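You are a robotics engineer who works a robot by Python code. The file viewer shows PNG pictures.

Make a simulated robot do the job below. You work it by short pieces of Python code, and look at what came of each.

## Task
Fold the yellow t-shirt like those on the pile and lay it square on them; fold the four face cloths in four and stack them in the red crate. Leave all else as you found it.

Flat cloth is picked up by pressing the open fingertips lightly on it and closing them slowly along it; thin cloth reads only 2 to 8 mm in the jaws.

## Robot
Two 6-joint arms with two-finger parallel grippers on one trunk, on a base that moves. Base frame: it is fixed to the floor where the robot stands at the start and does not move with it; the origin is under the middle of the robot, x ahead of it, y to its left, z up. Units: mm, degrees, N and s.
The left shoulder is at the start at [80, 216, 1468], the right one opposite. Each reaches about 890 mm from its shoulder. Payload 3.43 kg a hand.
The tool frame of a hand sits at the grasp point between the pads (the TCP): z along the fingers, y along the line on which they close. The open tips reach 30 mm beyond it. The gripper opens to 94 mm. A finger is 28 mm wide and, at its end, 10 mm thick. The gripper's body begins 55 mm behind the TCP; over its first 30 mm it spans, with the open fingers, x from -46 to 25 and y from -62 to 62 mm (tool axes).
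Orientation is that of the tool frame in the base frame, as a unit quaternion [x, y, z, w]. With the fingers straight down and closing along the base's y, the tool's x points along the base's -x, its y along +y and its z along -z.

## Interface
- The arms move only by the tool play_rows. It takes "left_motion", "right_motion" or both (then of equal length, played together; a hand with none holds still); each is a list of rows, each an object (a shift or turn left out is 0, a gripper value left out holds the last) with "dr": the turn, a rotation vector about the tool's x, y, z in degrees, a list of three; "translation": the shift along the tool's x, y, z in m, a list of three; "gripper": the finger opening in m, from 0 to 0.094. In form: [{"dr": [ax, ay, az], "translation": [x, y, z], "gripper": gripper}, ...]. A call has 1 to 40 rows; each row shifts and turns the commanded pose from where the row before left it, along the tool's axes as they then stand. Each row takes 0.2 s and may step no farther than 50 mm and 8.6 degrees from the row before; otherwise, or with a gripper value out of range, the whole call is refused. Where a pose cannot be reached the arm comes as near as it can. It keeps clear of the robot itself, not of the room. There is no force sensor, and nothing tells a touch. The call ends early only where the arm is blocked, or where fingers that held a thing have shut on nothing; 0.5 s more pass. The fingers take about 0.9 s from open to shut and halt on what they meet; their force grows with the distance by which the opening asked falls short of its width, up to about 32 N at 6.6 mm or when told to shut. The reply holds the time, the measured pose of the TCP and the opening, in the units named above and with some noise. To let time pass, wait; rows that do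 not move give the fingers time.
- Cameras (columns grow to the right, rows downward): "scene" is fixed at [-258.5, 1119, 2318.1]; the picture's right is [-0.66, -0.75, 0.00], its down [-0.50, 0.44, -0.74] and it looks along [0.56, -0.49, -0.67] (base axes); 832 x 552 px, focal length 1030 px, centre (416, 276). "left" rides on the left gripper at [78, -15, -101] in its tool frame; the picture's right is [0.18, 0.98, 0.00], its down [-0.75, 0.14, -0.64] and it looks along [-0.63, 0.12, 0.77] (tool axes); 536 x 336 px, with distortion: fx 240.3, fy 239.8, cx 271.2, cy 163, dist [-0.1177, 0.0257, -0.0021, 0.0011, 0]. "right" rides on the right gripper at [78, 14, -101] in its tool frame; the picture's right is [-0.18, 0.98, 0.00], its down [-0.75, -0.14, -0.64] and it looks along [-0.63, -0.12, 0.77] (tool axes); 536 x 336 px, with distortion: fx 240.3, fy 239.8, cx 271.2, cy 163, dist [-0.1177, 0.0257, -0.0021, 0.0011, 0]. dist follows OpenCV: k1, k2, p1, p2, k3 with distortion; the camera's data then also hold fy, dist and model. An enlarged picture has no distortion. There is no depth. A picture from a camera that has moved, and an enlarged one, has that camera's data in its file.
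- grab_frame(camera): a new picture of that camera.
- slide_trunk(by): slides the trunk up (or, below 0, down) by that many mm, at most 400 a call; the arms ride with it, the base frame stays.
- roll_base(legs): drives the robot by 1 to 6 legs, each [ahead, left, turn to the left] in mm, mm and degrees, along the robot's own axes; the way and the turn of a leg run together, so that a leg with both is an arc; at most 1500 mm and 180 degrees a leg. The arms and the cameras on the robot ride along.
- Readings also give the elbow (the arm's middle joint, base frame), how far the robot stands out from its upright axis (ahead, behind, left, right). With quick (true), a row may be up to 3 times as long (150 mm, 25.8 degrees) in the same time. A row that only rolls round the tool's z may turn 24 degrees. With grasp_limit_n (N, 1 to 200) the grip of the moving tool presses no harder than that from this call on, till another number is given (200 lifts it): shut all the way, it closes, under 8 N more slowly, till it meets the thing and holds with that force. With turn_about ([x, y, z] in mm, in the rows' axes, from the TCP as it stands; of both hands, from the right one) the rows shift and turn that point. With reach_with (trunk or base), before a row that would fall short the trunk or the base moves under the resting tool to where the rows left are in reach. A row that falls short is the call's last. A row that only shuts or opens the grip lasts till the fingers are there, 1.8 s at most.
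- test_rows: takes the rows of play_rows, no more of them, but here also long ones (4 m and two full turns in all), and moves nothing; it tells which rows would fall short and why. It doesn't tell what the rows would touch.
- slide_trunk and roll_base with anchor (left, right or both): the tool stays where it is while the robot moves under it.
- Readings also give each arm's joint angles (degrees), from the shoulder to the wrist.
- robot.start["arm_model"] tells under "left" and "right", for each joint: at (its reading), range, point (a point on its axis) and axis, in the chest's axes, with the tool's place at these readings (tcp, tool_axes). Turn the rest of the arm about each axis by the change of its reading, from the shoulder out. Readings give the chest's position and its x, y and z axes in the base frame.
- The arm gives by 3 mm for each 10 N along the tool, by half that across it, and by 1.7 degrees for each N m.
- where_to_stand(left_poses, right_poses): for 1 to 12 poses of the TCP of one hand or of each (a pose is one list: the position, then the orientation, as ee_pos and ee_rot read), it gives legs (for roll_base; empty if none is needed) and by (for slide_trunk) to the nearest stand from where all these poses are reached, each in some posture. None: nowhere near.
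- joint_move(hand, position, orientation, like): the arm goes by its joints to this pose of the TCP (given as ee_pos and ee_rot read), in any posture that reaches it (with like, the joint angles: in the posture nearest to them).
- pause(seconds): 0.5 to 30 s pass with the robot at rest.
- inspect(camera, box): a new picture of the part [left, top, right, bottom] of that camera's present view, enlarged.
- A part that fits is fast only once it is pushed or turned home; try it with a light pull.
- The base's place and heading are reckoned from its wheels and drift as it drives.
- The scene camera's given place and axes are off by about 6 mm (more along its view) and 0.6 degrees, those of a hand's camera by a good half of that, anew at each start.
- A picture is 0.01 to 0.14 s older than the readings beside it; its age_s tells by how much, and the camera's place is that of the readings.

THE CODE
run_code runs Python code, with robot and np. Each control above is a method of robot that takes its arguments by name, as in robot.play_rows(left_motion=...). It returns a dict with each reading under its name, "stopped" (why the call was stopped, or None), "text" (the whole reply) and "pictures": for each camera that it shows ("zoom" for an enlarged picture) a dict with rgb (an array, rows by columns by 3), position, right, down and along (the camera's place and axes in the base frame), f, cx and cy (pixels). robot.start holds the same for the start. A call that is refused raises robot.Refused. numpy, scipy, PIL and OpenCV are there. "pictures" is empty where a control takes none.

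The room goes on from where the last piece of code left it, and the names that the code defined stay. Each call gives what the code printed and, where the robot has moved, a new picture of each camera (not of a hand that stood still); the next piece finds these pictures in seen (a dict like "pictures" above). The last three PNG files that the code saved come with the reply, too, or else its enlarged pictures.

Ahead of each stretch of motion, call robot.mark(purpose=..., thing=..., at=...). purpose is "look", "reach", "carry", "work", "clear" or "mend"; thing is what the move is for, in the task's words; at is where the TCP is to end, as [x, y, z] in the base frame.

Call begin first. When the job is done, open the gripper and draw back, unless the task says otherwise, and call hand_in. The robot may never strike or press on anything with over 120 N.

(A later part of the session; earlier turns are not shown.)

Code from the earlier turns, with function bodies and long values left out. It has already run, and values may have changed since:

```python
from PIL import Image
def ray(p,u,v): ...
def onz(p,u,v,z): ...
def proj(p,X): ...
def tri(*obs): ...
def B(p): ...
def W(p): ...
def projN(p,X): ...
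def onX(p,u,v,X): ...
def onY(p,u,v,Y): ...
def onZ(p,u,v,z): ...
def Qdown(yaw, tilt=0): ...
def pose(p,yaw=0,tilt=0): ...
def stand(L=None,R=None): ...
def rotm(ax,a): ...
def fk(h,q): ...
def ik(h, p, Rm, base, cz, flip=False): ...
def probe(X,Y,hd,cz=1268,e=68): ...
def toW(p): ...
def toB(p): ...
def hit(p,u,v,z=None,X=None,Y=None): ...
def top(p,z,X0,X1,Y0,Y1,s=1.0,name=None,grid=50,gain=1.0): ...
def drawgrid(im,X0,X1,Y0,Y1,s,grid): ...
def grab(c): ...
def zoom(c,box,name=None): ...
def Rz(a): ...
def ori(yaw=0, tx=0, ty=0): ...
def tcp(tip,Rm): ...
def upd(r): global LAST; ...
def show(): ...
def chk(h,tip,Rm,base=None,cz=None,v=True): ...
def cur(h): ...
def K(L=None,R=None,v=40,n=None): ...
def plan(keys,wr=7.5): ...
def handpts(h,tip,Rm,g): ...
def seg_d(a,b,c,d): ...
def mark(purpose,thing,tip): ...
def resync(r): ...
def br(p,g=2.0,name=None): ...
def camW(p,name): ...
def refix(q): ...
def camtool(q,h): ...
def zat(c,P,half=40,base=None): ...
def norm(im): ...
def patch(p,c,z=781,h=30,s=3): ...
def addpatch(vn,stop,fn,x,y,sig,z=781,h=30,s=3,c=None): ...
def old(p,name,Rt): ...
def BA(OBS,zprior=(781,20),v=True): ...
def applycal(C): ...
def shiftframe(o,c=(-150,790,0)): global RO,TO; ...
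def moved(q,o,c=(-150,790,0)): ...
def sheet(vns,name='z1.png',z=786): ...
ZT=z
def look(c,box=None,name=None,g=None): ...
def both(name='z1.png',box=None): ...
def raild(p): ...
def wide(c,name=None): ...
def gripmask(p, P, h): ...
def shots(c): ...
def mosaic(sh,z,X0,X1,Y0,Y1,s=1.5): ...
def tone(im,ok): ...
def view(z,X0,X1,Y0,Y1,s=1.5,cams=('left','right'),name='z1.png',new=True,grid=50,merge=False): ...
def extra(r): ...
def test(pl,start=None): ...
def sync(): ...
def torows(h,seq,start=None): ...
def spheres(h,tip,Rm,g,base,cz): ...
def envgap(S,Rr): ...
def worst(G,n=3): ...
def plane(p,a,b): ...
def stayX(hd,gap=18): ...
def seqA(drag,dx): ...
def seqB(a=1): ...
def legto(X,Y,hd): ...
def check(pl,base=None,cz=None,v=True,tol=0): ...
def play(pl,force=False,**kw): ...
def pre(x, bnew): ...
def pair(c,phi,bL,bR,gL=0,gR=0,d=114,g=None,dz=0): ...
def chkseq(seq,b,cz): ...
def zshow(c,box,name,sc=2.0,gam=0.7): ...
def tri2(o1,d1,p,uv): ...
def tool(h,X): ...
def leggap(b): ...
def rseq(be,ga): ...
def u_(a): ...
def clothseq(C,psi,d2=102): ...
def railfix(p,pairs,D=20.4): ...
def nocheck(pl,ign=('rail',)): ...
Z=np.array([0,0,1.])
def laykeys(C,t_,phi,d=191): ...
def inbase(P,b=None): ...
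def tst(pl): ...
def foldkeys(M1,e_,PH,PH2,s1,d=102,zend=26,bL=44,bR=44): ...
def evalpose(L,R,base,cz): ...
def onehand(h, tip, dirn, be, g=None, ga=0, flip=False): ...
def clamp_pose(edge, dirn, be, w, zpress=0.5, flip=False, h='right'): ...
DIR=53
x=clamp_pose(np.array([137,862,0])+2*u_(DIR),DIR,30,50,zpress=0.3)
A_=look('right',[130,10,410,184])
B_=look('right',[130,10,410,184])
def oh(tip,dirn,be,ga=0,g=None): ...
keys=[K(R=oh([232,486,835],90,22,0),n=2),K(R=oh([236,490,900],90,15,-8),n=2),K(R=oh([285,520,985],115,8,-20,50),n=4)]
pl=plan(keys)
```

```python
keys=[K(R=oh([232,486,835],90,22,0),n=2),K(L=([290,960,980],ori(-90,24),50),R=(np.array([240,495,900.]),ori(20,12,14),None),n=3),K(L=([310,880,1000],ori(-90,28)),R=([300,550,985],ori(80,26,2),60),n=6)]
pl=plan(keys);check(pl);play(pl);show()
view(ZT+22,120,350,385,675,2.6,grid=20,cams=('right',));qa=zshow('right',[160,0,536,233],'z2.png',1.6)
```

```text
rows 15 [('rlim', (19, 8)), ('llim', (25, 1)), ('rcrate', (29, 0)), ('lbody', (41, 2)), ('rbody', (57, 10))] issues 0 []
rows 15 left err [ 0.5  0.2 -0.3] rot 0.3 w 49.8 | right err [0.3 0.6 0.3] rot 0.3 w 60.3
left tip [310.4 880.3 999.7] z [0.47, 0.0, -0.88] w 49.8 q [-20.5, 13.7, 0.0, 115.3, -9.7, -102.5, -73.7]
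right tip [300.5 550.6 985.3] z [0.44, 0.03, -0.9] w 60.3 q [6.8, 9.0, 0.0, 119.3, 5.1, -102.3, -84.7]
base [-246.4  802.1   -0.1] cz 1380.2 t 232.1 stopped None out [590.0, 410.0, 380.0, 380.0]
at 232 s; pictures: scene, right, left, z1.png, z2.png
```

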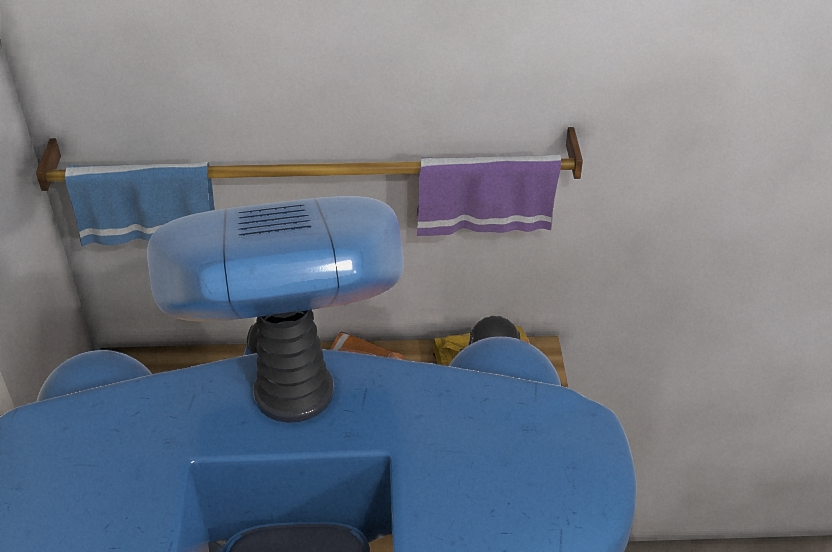

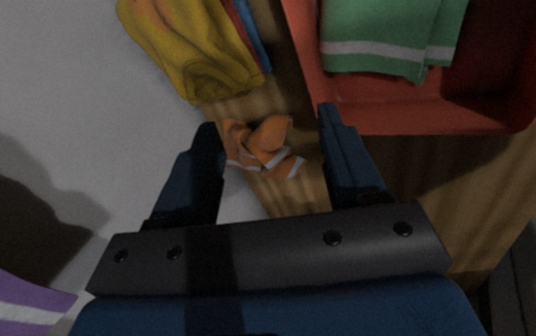

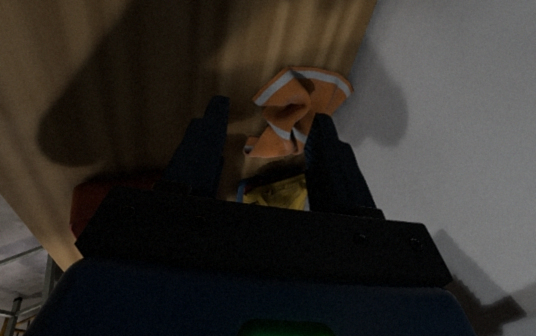

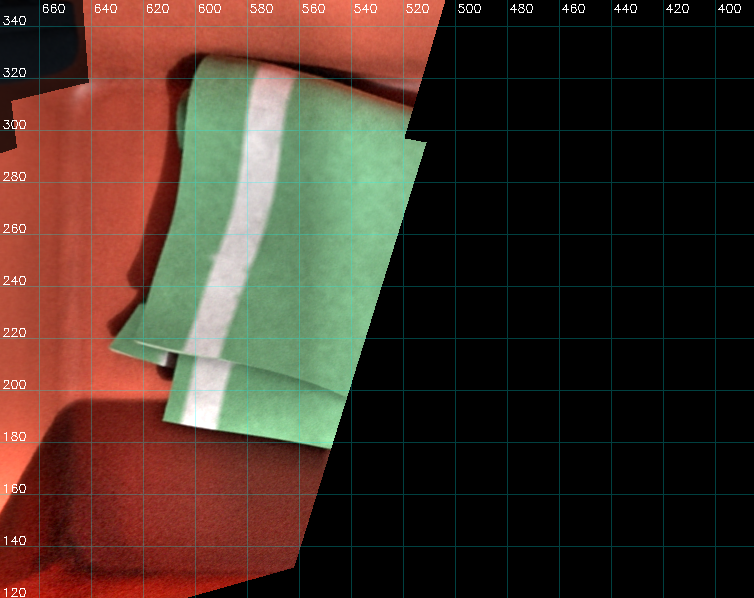

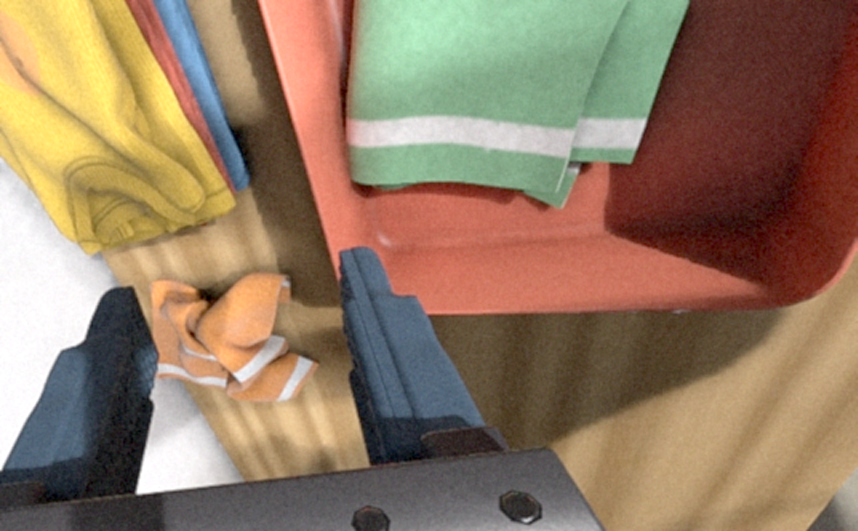

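```python
show()
```

```text
left tip [310.4 880.3 999.7] z [0.47, 0.0, -0.88] w 49.8 q [-20.5, 13.7, 0.0, 115.3, -9.7, -102.5, -73.7]
right tip [300.5 550.6 985.3] z [0.44, 0.03, -0.9] w 60.3 q [6.8, 9.0, 0.0, 119.3, 5.1, -102.3, -84.7]
base [-246.4  802.1   -0.1] cz 1380.2 t 232.1 stopped None out [590.0, 410.0, 380.0, 380.0]
at 232 s; pictures: none, as the robot has not moved
```

```python
r=robot.grab_frame(camera='scene');Image.fromarray(r['pictures']['scene']['rgb']).save('a.png')
r=robot.grab_frame(camera='left');Image.fromarray(r['pictures']['left']['rgb']).resize((1072,672)).save('b.png')
r=robot.grab_frame(camera='right');Image.fromarray(r['pictures']['right']['rgb']).resize((1072,672)).save('c.png')
```

```text
at 232 s; pictures: a.png, b.png, c.png
```

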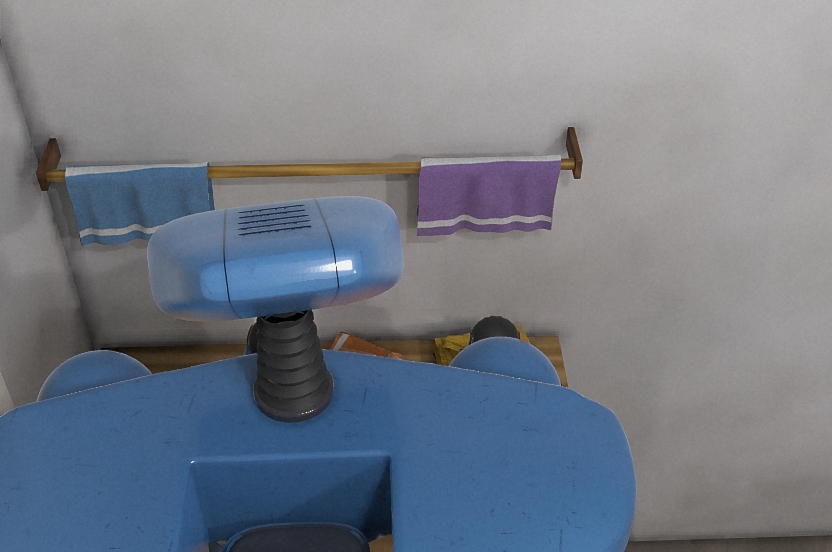

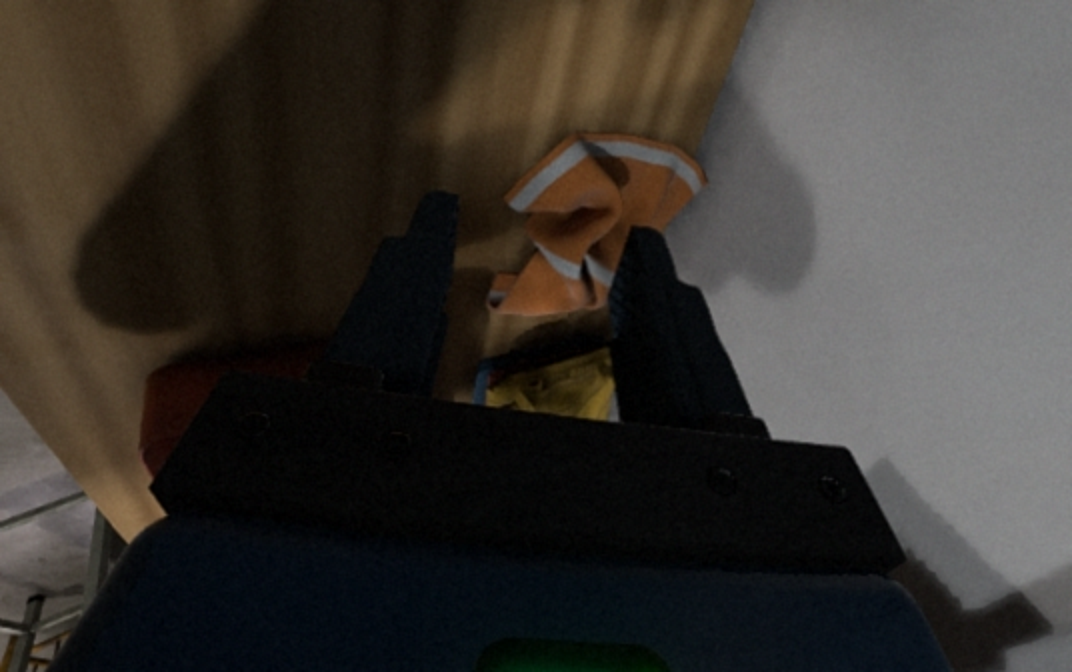

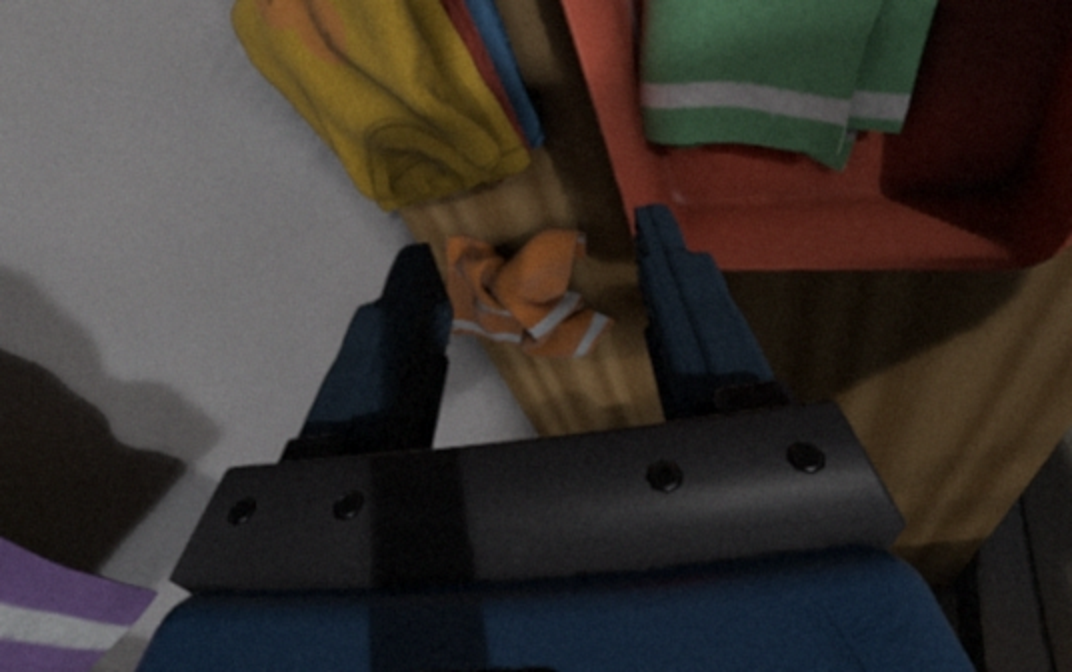

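```python
view(800,100,370,370,690,s=2.5,cams=('right',),name='a.png')
q=zshow('right',[250,0,536,180],'b.png',sc=1.8)
```

```text
at 232 s; pictures: a.png, b.png
```

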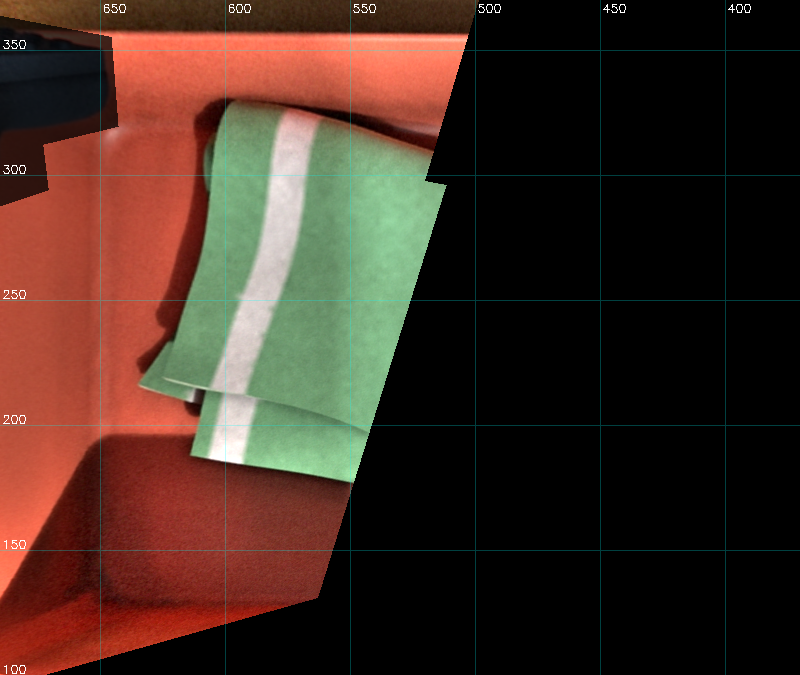

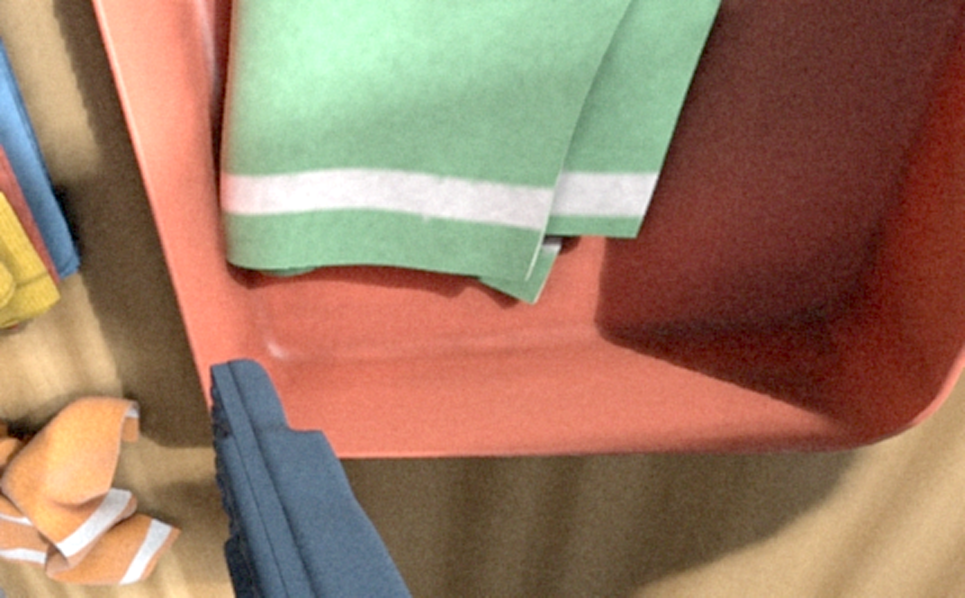

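```python
qL=zshow('left',[230,55,370,170],'a.png',sc=2.0)
qR=zshow('right',[210,100,320,190],'b.png',sc=2.0)
print(qL['rgb'].shape,qR['rgb'].shape,qL['position'],qR['position'])
```

```text
(664, 1072, 3) (664, 1072, 3) [ 237.7  956.8 1109.6] [ 216.8  470.1 1086.1]
at 232 s; pictures: a.png, b.png
```

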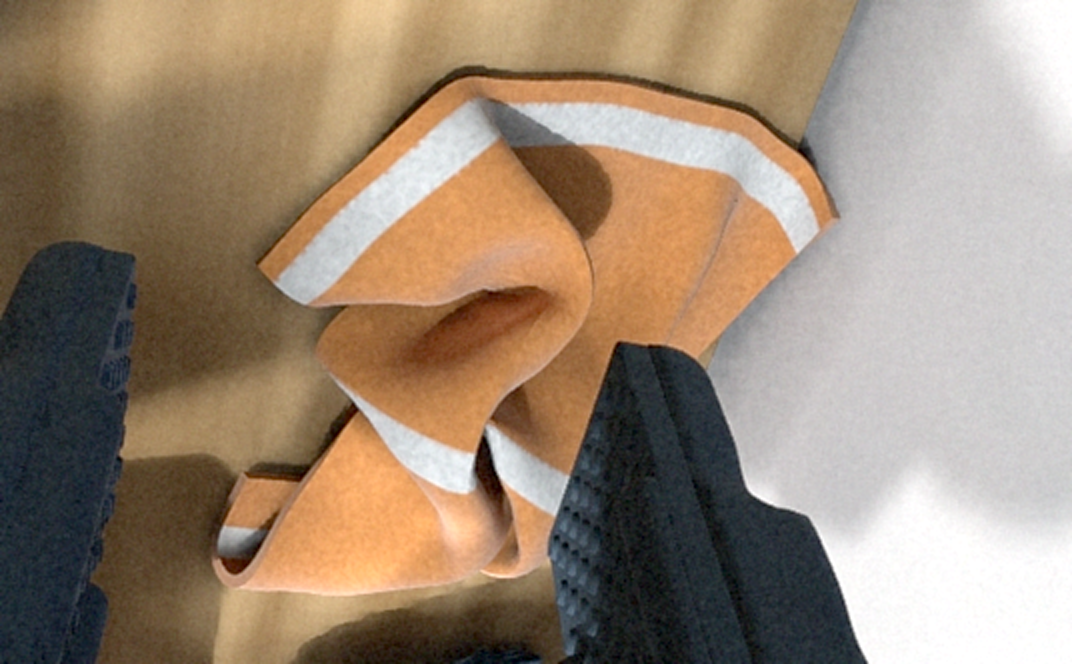

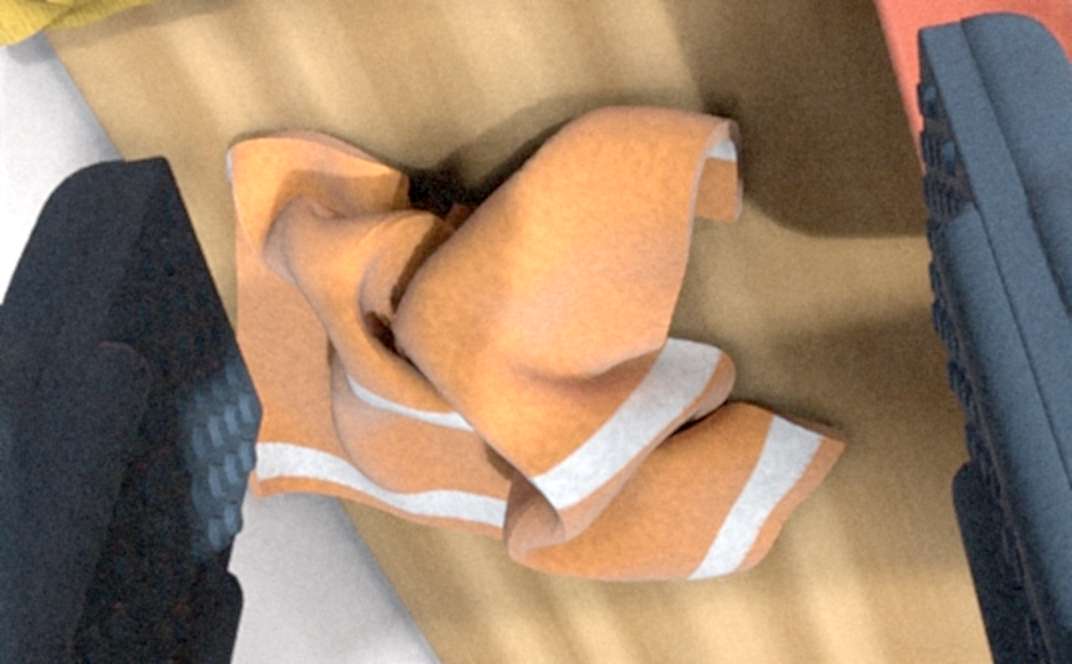

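```python
print('A',tri((qL,258,265),(qR,845,443)))
print('A stripe outer',tri((qL,274,283),(qR,823,437)))
print('A stripe inner',tri((qL,307,304),(qR,775,416)))
print('B',tri((qL,838,216),(qR,255,495)))
print('B stripe outer',tri((qL,819,232),(qR,256,477)))
print('B stripe in',tri((qL,797,253),(qR,258,444)))
print('C',tri((qL,243,474),(qR,738,219)))
for uv in [(258,265),(350,190),(420,115),(470,78),(600,78),(700,100),(760,122),(810,165)]:
    print(uv,hit(qL,*uv,z=ZT+3))
print('tableedge',hit(qL,855,5,z=ZT),hit(qL,808,135,z=ZT),hit(qR,440,660,z=ZT),hit(qR,50,45,z=ZT))
view(790,380,640,620,900,s=2.5,cams=('left','right'),name='a.png')
```

```text
A (array([409.1, 783.8, 784.9]), [0.4, 0.4])
A stripe outer (array([413.6, 779.2, 787.5]), [0.1, 0.1])
A stripe inner (array([425.6, 771.7, 787.8]), [0.1, 0.1])
B (array([621.7, 801.8, 803.8]), [0.3, 0.3])
B stripe outer (array([618.3, 794.9, 801.8]), [0.4, 0.4])
B stripe in (array([615.9, 785.1, 796.8]), [0.8, 0.8])
C (array([415.9, 707.5, 783.8]), [0.6, 0.6])
(258, 265) [409.2 783.4 783.9]
(350, 190) [435.5 805.9 783.9]
(420, 115) [454.  828.2 783.9]
(470, 78) [468.2 839.  783.9]
(600, 78) [515.4 840.  783.9]
(700, 100) [558.6 833.9 783.9]
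(760, 122) [588.6 826.9 783.9]
(810, 165) [620.6 811.7 783.9]
tableedge [614.5 864.7 780.9] [617.  821.3 780.9] [616.5 917.7 780.9] [613.1 640.6 780.9]
at 232 s; pictures: a.png
```

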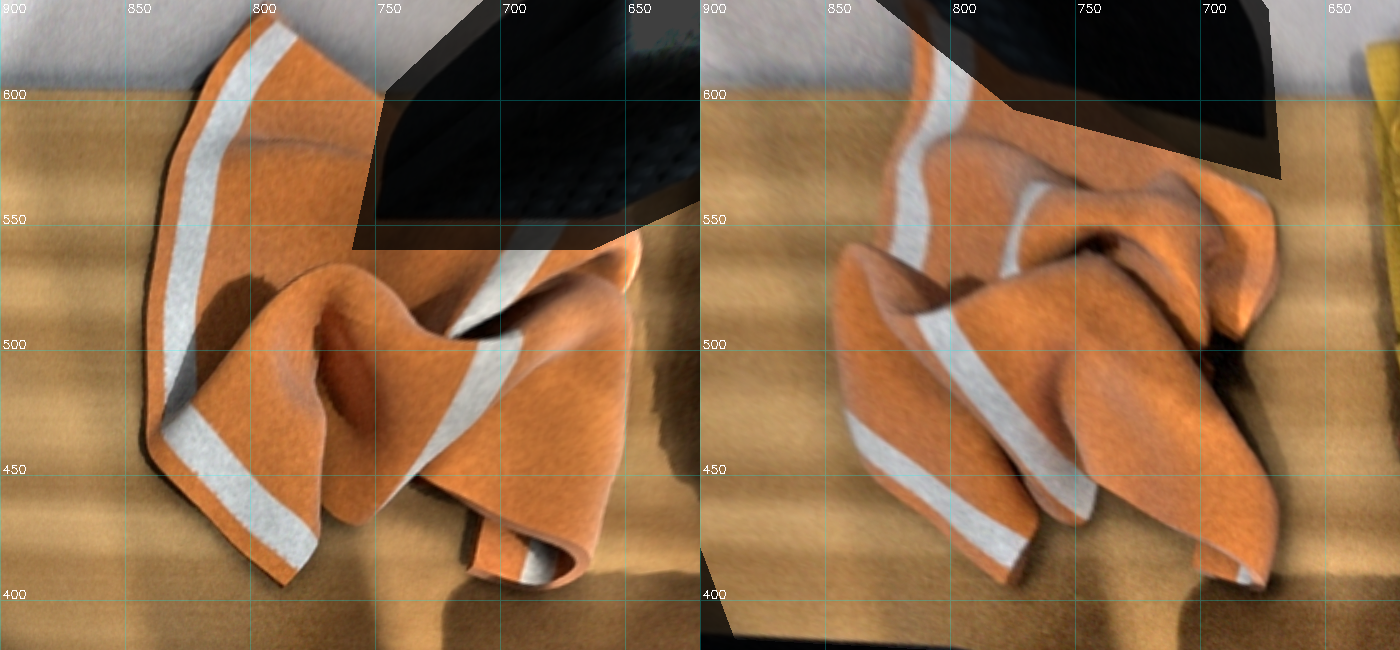

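```python
A=np.array([409.1,783.8,0])
PA=A+28*u_(43)+14*u_(-47)+(ZT+1)*Z
print(PA)
def score(poses,base,cz):
    w={}
    for nm,(L,R) in poses.items():
        G=evalpose(L,R,base,cz)
        for k,v in G.items():
            if k[1:] in('table',): continue
            w[nm+':'+k]=v
    return w
Rh=(np.array([420,640,930]),ori(120,20,0),40)
poses={'A':((PA,ori(43,0,0),30),Rh),
 'B1':((np.array([290,900,ZT+20]),ori(10,0,0),3),(np.array([475,880,ZT+1]),ori(175,0,0),30)),
 'B2':((np.array([290,960,ZT+20]),ori(-10,0,0),3),(np.array([480,885,ZT+1]),ori(160,0,0),30))}
print(list(evalpose(*poses['A'],(-160,770,0),1380).keys()))
res=[]
for hd in (0,10,20,30):
  for Y in (700,740,780,820):
    for dX in (0,-30):
      for cz in (1300,1340,1380):
        b=(stayX(hd)+dX,Y,hd)
        if leggap(b)<20: continue
        w=score(poses,b,cz);k=min(w,key=w.get);res.append((round(w[k]),np.round(b).tolist(),cz,k))
res.sort(key=lambda x:-x[0])
for r in res[:12]: print(r)
```

```text
[439.1 792.7 781.9]
['llim', 'lext', 'lbody', 'lwall', 'llwall', 'ldoor', 'ltable', 'lcrate', 'lrail', 'lcloths', 'rlim', 'rext', 'rbody', 'rwall', 'rlwall', 'rdoor', 'rtable', 'rcrate', 'rrail', 'rcloths', 'arms', 'lstay', 'rstay']
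(6, [-166.0, 780.0, 10.0], 1300, 'A:rlim')
(6, [-166.0, 820.0, 10.0], 1300, 'A:rlim')
(-3, [-154.0, 820.0, 0.0], 1300, 'B2:rext')
(-99, [-184.0, 700.0, 0.0], 1300, 'B1:rreach')
(-99, [-184.0, 700.0, 0.0], 1340, 'B1:rreach')
(-99, [-184.0, 700.0, 0.0], 1380, 'B1:rreach')
(-99, [-154.0, 740.0, 0.0], 1300, 'B1:rreach')
(-99, [-154.0, 740.0, 0.0], 1340, 'B1:rreach')
(-99, [-154.0, 740.0, 0.0], 1380, 'B1:rreach')
(-99, [-184.0, 740.0, 0.0], 1300, 'B1:rreach')
(-99, [-184.0, 740.0, 0.0], 1340, 'B1:rreach')
(-99, [-184.0, 740.0, 0.0], 1380, 'B1:rreach')
at 232 s; pictures: none, as the robot has not moved
```

```python
def one(h,x,base,cz,ign=('table',)):
    far=(np.array([300,1100,1000.]),ori(-90,28),30) if h=='right' else (np.array([300,500,1000.]),ori(90,28),30)
    G=evalpose(x if h=='left' else far,x if h=='right' else far,base,cz)
    G={k:v for k,v in G.items() if k[0]==h[0] and k[1:] not in ign}
    k=min(G,key=G.get);return k[1:4],round(G[k])
def rmap(h,Rm,base,cz,z=ZT+1,Xs=range(500,100,-50),Ys=range(1100,650,-50)):
    print(h,base,cz);print('     ',' '.join('%8d'%y for y in Ys))
    for X in Xs: print('%4d '%X,' '.join('%4s%4d'%one(h,(np.array([X,y,z]),Rm,30),base,cz) for y in Ys))
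rmap('right',ori(165),(-245,800,0),1340)
rmap('right',ori(165),(-190,800,0),1340)
rmap('left',ori(-20),(-245,800,0),1340)
rmap('left',ori(20),(-190,800,0),1340)
```

```text
right (-245, 800, 0) 1340
          1100     1050     1000      950      900      850      800      750      700
 500   rea -99  rea -99  rea -99  rea -99  rea -99  rea -99  rea -99  rea -99  rea -99
 450   rea -99  rea -99  rea -99  rea -99  rea -99  rea -99  rea -99  rea -99  rea -99
 400   rea -99  rea -99  rea -99  rea -99  rea -99  rea -99  rea -99  ext  42  cra  21
 350   rea -99  rea -99  rea -99  rea -99  rea -99  ext  61  cra  74  cra  32  cra  -1
 300   rea -99  rea -99  rea -99  ext  35  lim  85  lim  72  lim  63  cra  31  cra  -2
 250   rea -99  rea -99  ext  46  lim  80  lim  66  lim  57  lim  50  cra  31  cra  -2
 200   rea -99  ext  35  sta  66  sta  43  sta  34  sta  37  lim  41  cra  31  cra  -2
 150   rea -99  sta  60  sta  27  sta  12  sta  17  sta  34  bod  23  bod  18  cra  -2
right (-190, 800, 0) 1340
          1100     1050     1000      950      900      850      800      750      700
 500   rea -99  rea -99  rea -99  rea -99  rea -99  rea -99  rea -99  rea -99  rea -99
 450   rea -99  rea -99  rea -99  rea -99  rea -99  rea -99  ext   4  ext  53  lim  56
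 400   rea -99  rea -99  rea -99  rea -99  ext   6  ext  69  lim  81  cra  42  cra  21
 350   rea -99  rea -99  rea -99  ext  45  lim  83  lim  70  lim  61  cra  32  cra  -1
 300   rea -99  rea -99  ext  53  lim  78  sta  64  lim  55  lim  49  cra  31  cra  -2
 250   rea -99  ext  43  sta  62  sta  39  sta  31  sta  36  lim  41  cra  31  cra  -2
 200   ext  -6  sta  55  sta  23  sta   9  sta  16  sta  35  bod  19  bod  19  cra  -2
 150   sta  40  sta  19  sta  -7  sta  -4  sta  21  bod   8  bod  22  cra  31  cra  -2
left (-245, 800, 0) 1340
          1100     1050     1000      950      900      850      800      750      700
 500   rea -99  rea -99  rea -99  rea -99  rea -99  rea -99  rea -99  rea -99  rea -99
 450   rea -99  rea -99  rea -99  rea -99  rea -99  rea -99  rea -99  rea -99  rea -99
 400   ext  75  ext  83  ext  84  ext  79  ext  66  ext  42  rea -99  rea -99  rea -99
 350   lim  66  lim  64  lim  64  lim  65  lim  69  lim  74  cra  71  cra  32  rea -99
 300   lim  51  lim  50  lim  49  lim  50  lim  53  lim  57  lim  63  cra  27  cra  -2
 250   lim  41  lim  40  lim  40  lim  41  lim  43  lim  45  lim  50  cra  27  cra  -2
 200   lim  35  lim  35  bod  34  bod  26  bod  32  lim  38  lim  41  cra  27  cra  -2
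 150   lim  33  lim  33  lim  33  lim  33  bod  29  bod  18  bod  23  cra  27  cra  -2
left (-190, 800, 0) 1340
          1100     1050     1000      950      900      850      800      750      700
 500   rea -99  rea -99  rea -99  rea -99  rea -99  rea -99  rea -99  rea -99  rea -99
 450   ext  83  lim  85  lim  84  ext  86  ext  74  ext  53  ext   4  rea -99  rea -99
 400   lim  64  lim  62  lim  62  lim  63  lim  67  lim  72  lim  81  cra  61  ext   6
 350   lim  50  lim  49  lim  48  lim  49  lim  52  lim  55  lim  61  cra  35  cra   8
 300   lim  41  lim  40  lim  39  lim  40  lim  42  lim  45  lim  49  cra  32  cra  -2
 250   lim  35  lim  34  bod  34  bod  27  bod  28  lim  38  lim  41  cra  32  cra  -2
 200   lim  33  lim  33  lim  33  lim  33  bod  31  bod  19  bod  19  cra  32  cra  -2
 150   bod  22  bod  28  lim  35  lim  35  lim  34  lim  33  bod  22  bod   8  cra  -2
at 232 s; pictures: none, as the robot has not moved
```

```python
bn=(-175,790,0)
print(one('left',(PA,ori(43),30),bn,1340),leggap(bn))
mark('reach','orange face cloth',PA)
r=robot.roll_base(legs=[legto(*bn)]);resync(r)
r=robot.slide_trunk(by=-40);resync(r);show()
pl=plan([K(L=(PA+[-22,25,125],ori(-15,14,0),38)),K(L=(PA+[-6,0,62],ori(43,5,0),32))],wr=8.3)
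check(pl)
play(pl)
view(ZT+3,370,520,720,870,s=4,cams=('left',),name='a.png',grid=25)
q=zshow('left',[150,20,390,200],'b.png',sc=1.6)
```

```text
('ext', 69) 102.43903091169938
left tip [382.1 868.4 960.1] z [0.47, 0.0, -0.88] w 49.8 q [-20.5, 13.8, 0.0, 115.2, -9.7, -102.6, -73.7]
right tip [371.8 538.7 945.6] z [0.44, 0.03, -0.9] w 60.3 q [6.8, 9.1, 0.0, 119.3, 5.1, -102.4, -84.6]
base [-175.   790.5   -0.1] cz 1340.0 t 235.1 stopped None out [590.0, 390.0, 380.0, 380.0]
rows 18 [('llim', (32, 4)), ('lstay', (69, 0)), ('lbody', (92, 0)), ('lwall', (121, 17)), ('lcrate', (122, 17))] issues 0 []
rows 18 left err [-0.3 -0.1 -0.5] rot 0.4 w 31.8
at 239 s; pictures: scene, right, left, a.png, b.png
```

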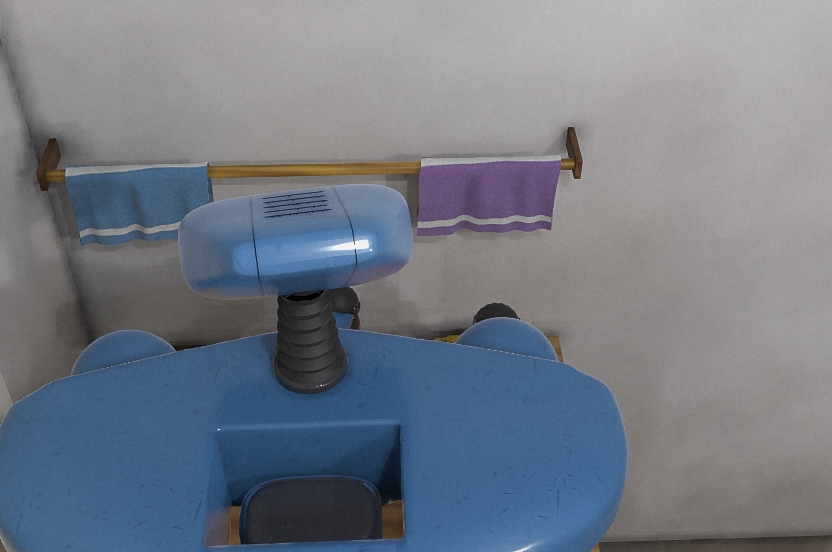

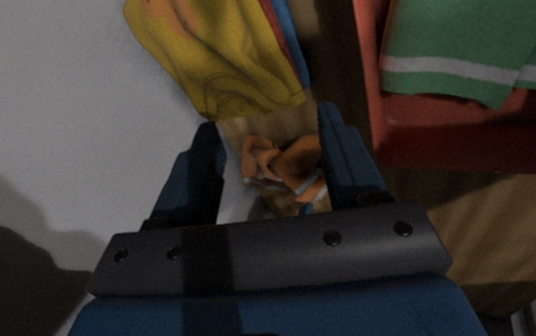

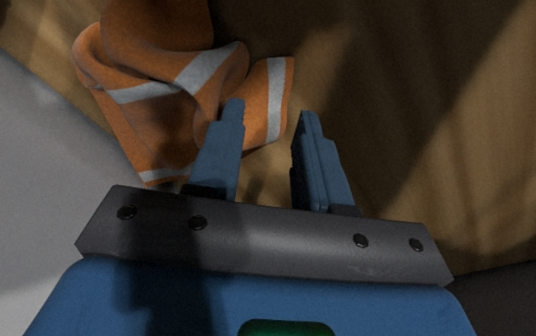

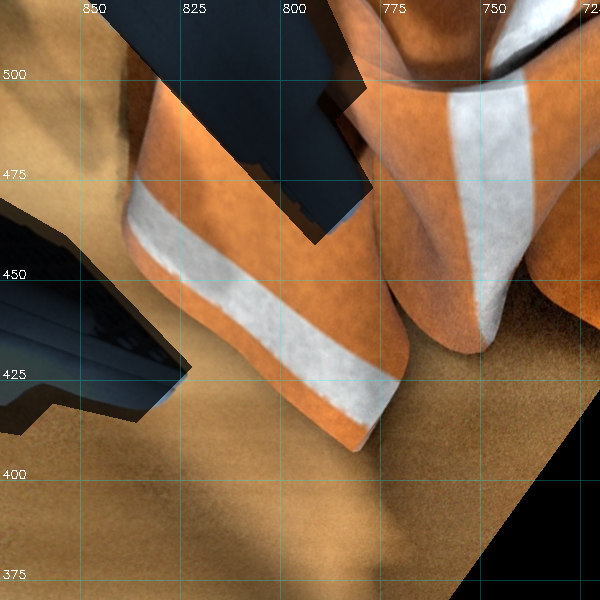

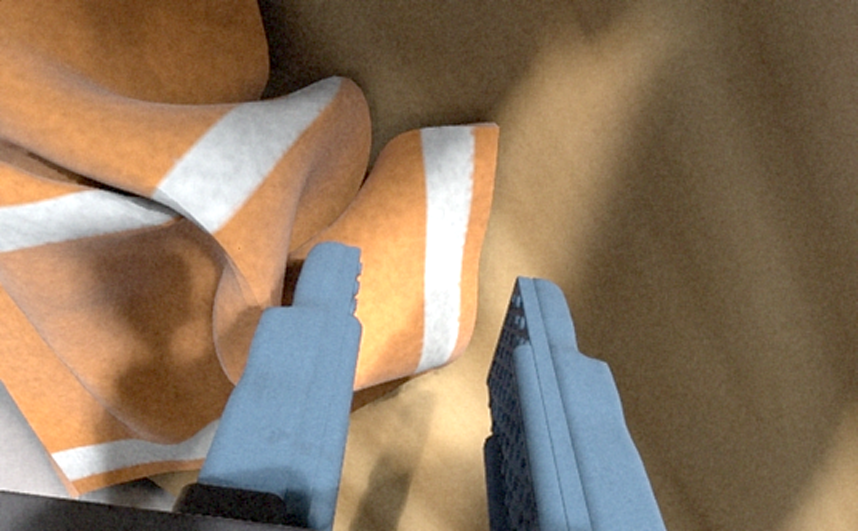

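```python
A=np.array([407.3,781,0])
PA=A+33*u_(45)+16.5*u_(-45)+(ZT+0.6)*Z
RA=ori(45,0,0)
pl=plan([K(L=(PA+[-3,3,18],RA,29),n=3),K(L=(PA,RA,29),n=3),K(L=(PA,RA,29),n=1),K(L=(PA+[0,0,0.5],RA,0),n=7),K(L=(PA+[0,0,0.5],RA,0),n=2)])
play(pl,force=True);show()
q=zshow('left',[170,40,370,180],'b.png',sc=1.6)
```

```text
rows 16 left err [ 2.1 -1.2  4.7] rot 0.9 w 0.0
left tip [444.7 791.2 786.7] z [0.01, -0.01, -1.0] w 0.0 q [-21.6, 41.0, 0.0, 43.1, 0.1, -83.3, 66.4]
right tip [371.2 538.5 945.5] z [0.44, 0.03, -0.9] w 60.3 q [6.8, 9.0, 0.0, 119.3, 5.1, -102.3, -84.7]
base [-175.8  790.2   -0.1] cz 1340.0 t 248.3 stopped None out [670.0, 390.0, 380.0, 380.0]
at 248 s; pictures: scene, left, b.png
```

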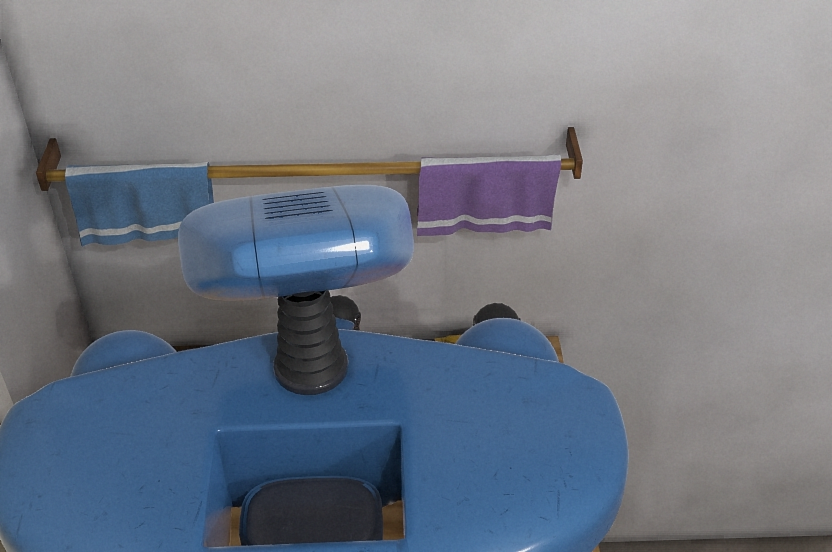

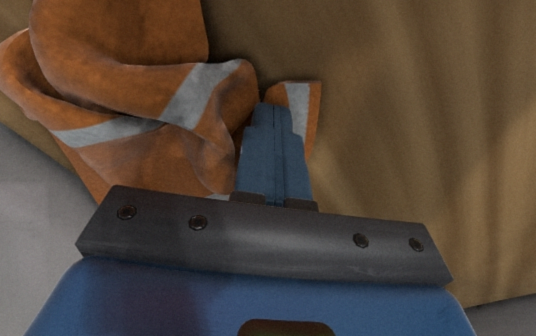

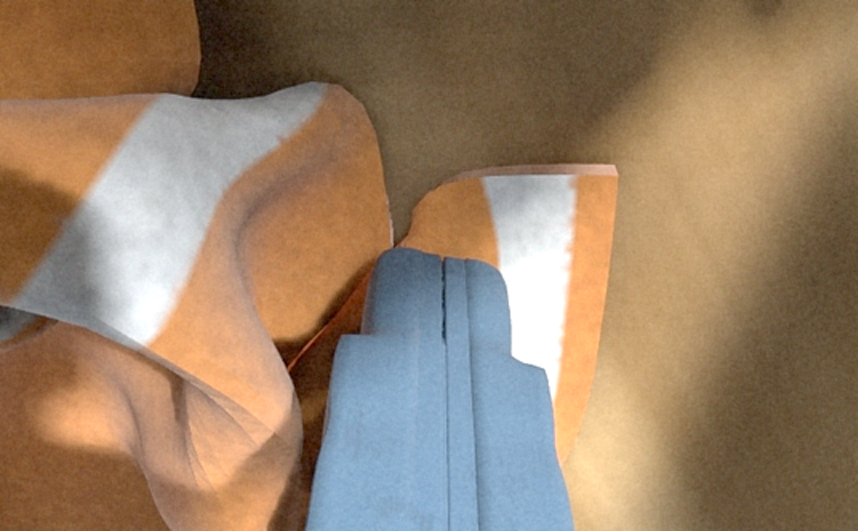

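```python
q=zshow('left',[230,65,340,165],'b.png',sc=1.8)
view(ZT+3,370,520,720,870,s=4,cams=('left',),name='a.png',grid=25)
q2=zshow('right',[225,120,345,225],'c.png',sc=1.8)
```

```text
at 248 s; pictures: b.png, a.png, c.png
```

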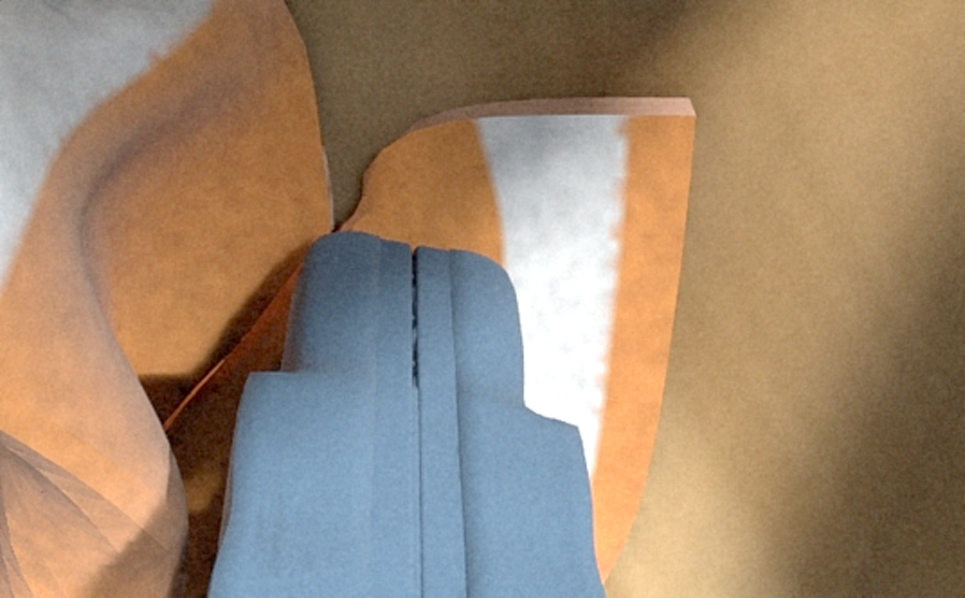

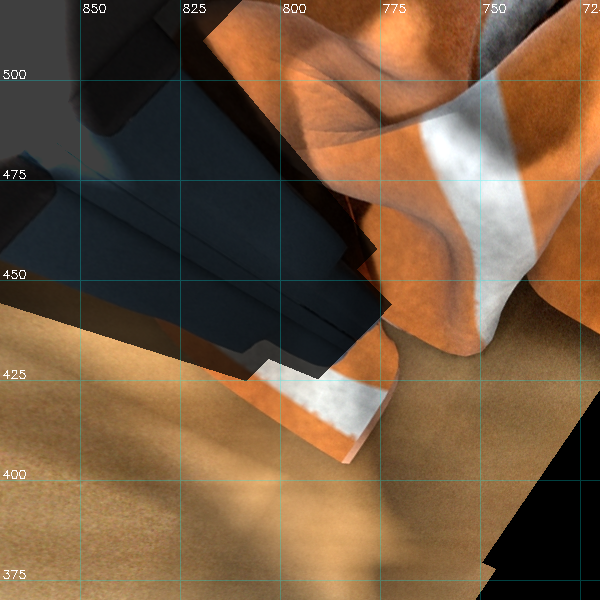

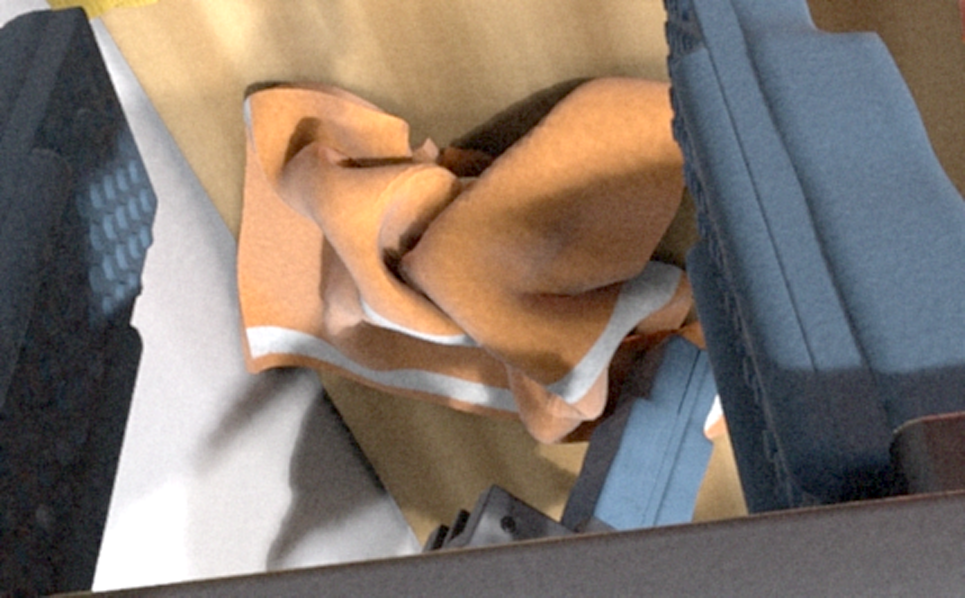

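```python
P1=np.array([290,885,783.0])
mark('mend','orange face cloth',P1)
pl=plan([K(L=([425,803,783],ori(43),0),n=3),K(L=([370,838,783],ori(32),0),n=4),K(L=(P1,ori(15),0),R=([385,650,935],ori(110,20,0),50),n=6)])
check(pl)
play(pl,force=True);show()
view(ZT+3,220,620,640,980,s=2,cams=('left','right'),name='a.png',grid=50)
```

```text
rows 13 [('rlim', (26, 12)), ('llim', (38, 12)), ('lbody', (52, 12)), ('rbody', (64, 6)), ('lstay', (70, 12))] issues 0 []
rows 13 left err [ 2.3 -1.1  3.7] rot 0.5 w 0.0 | right err [-0.3 -0.1 -0.1] rot 0.2 w 50.1
left tip [292.5 883.9 786.7] z [0.01, -0.0, -1.0] w 0.0 q [-17.4, 7.9, 0.0, 95.1, 0.0, -102.6, 32.7]
right tip [384.6 650.  934.9] z [0.34, 0.0, -0.94] w 50.1 q [-10.8, 14.9, 0.0, 111.2, -3.7, -106.5, -101.2]
base [-175.1  789.7   -0.1] cz 1340.0 t 251.5 stopped None out [600.0, 390.0, 380.0, 380.0]
at 252 s; pictures: scene, right, left, a.png
```

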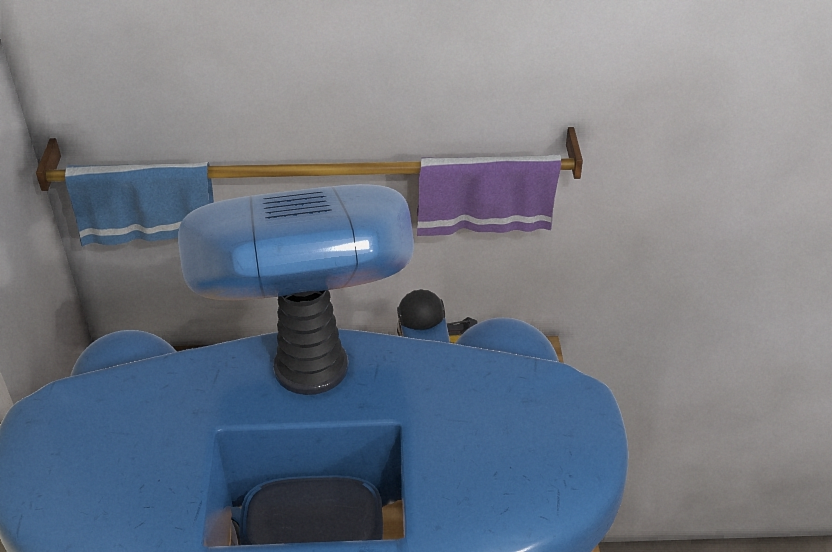

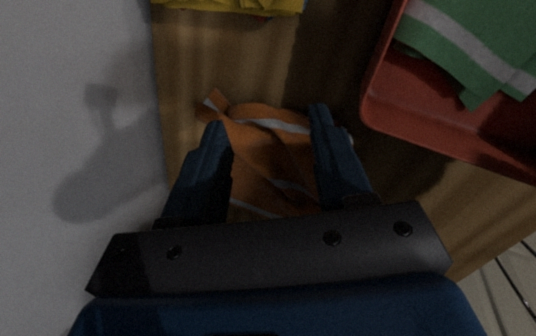

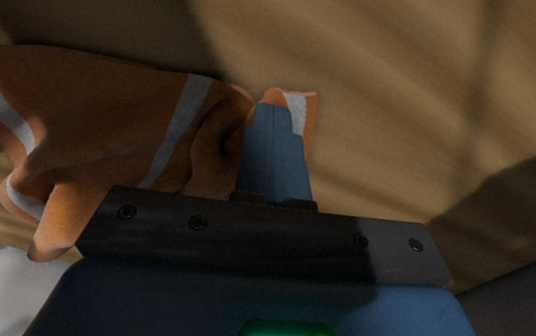

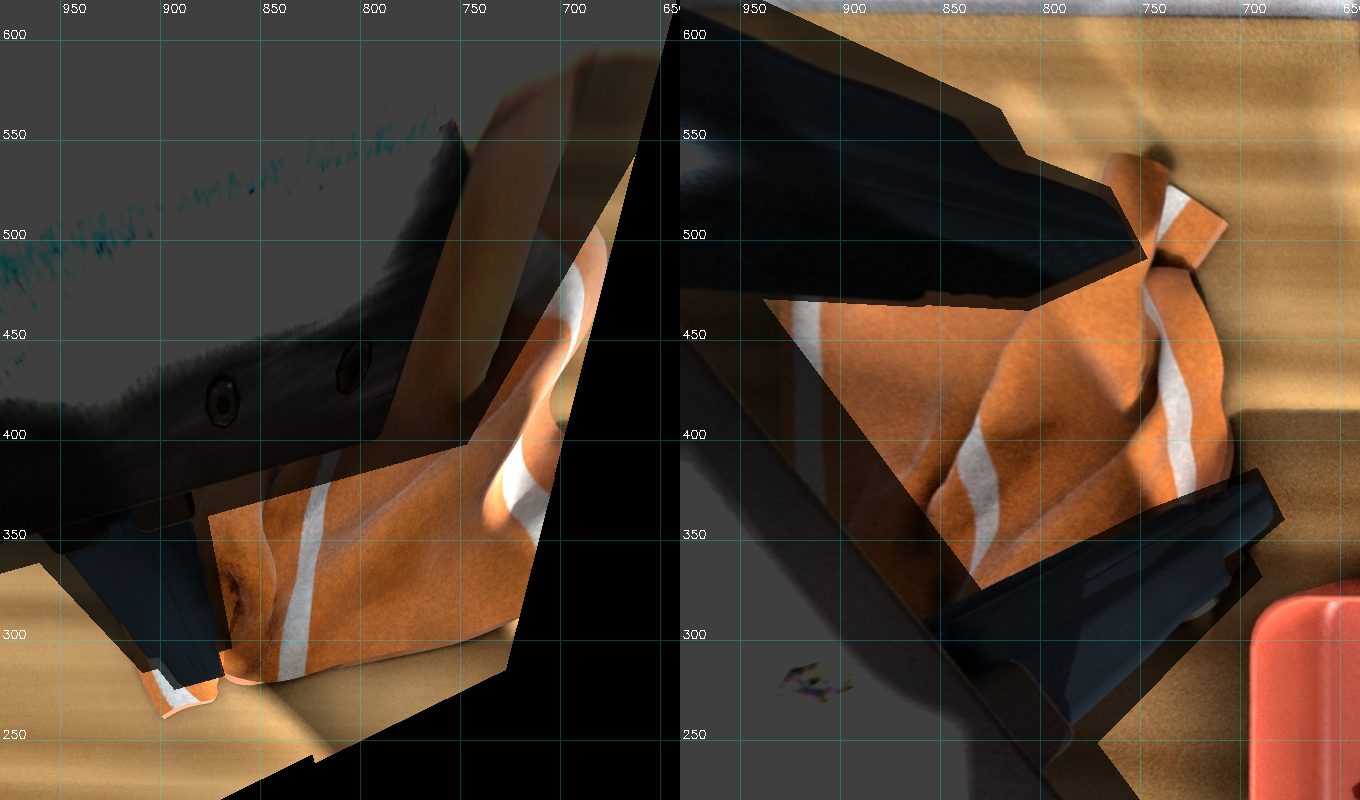

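```python
mark('reach','orange face cloth',[420,860,800])
pl=plan([K(L=([288,890,805],ori(14),6),n=2),K(L=([275,915,855],ori(0,6,0),50),R=([440,800,920],ori(160,16,4),50),n=6)],wr=8.3)
check(pl)
play(pl,force=True);show()
view(ZT+3,220,580,680,1000,s=2.1,cams=('left','right'),name='a.png',grid=50)
q=zshow('left',[130,0,400,170],'b.png',sc=1.7)
```

```text
rows 8 [('llim', (13, 7)), ('lbody', (24, 7)), ('rlim', (26, 0)), ('rcloths', (69, 6)), ('lstay', (70, 0))] issues 0 []
rows 8 left err [-0.4 -0.7 -0.3] rot 0.2 w 50.1 | right err [-0.1  0.1 -0.4] rot 0.2 w 50.1
left tip [274.6 914.4 854.7] z [0.11, 0.0, -0.99] w 50.1 q [-14.8, 3.0, 0.0, 113.5, -1.7, -110.6, 14.3]
right tip [439.8 800.1 919.6] z [0.27, 0.07, -0.96] w 50.1 q [-24.1, 29.8, 0.0, 85.3, -2.8, -99.0, -136.9]
base [-175.1  790.    -0.1] cz 1340.0 t 253.8 stopped None out [670.0, 390.0, 380.0, 380.0]
at 254 s; pictures: scene, right, left, a.png, b.png
```

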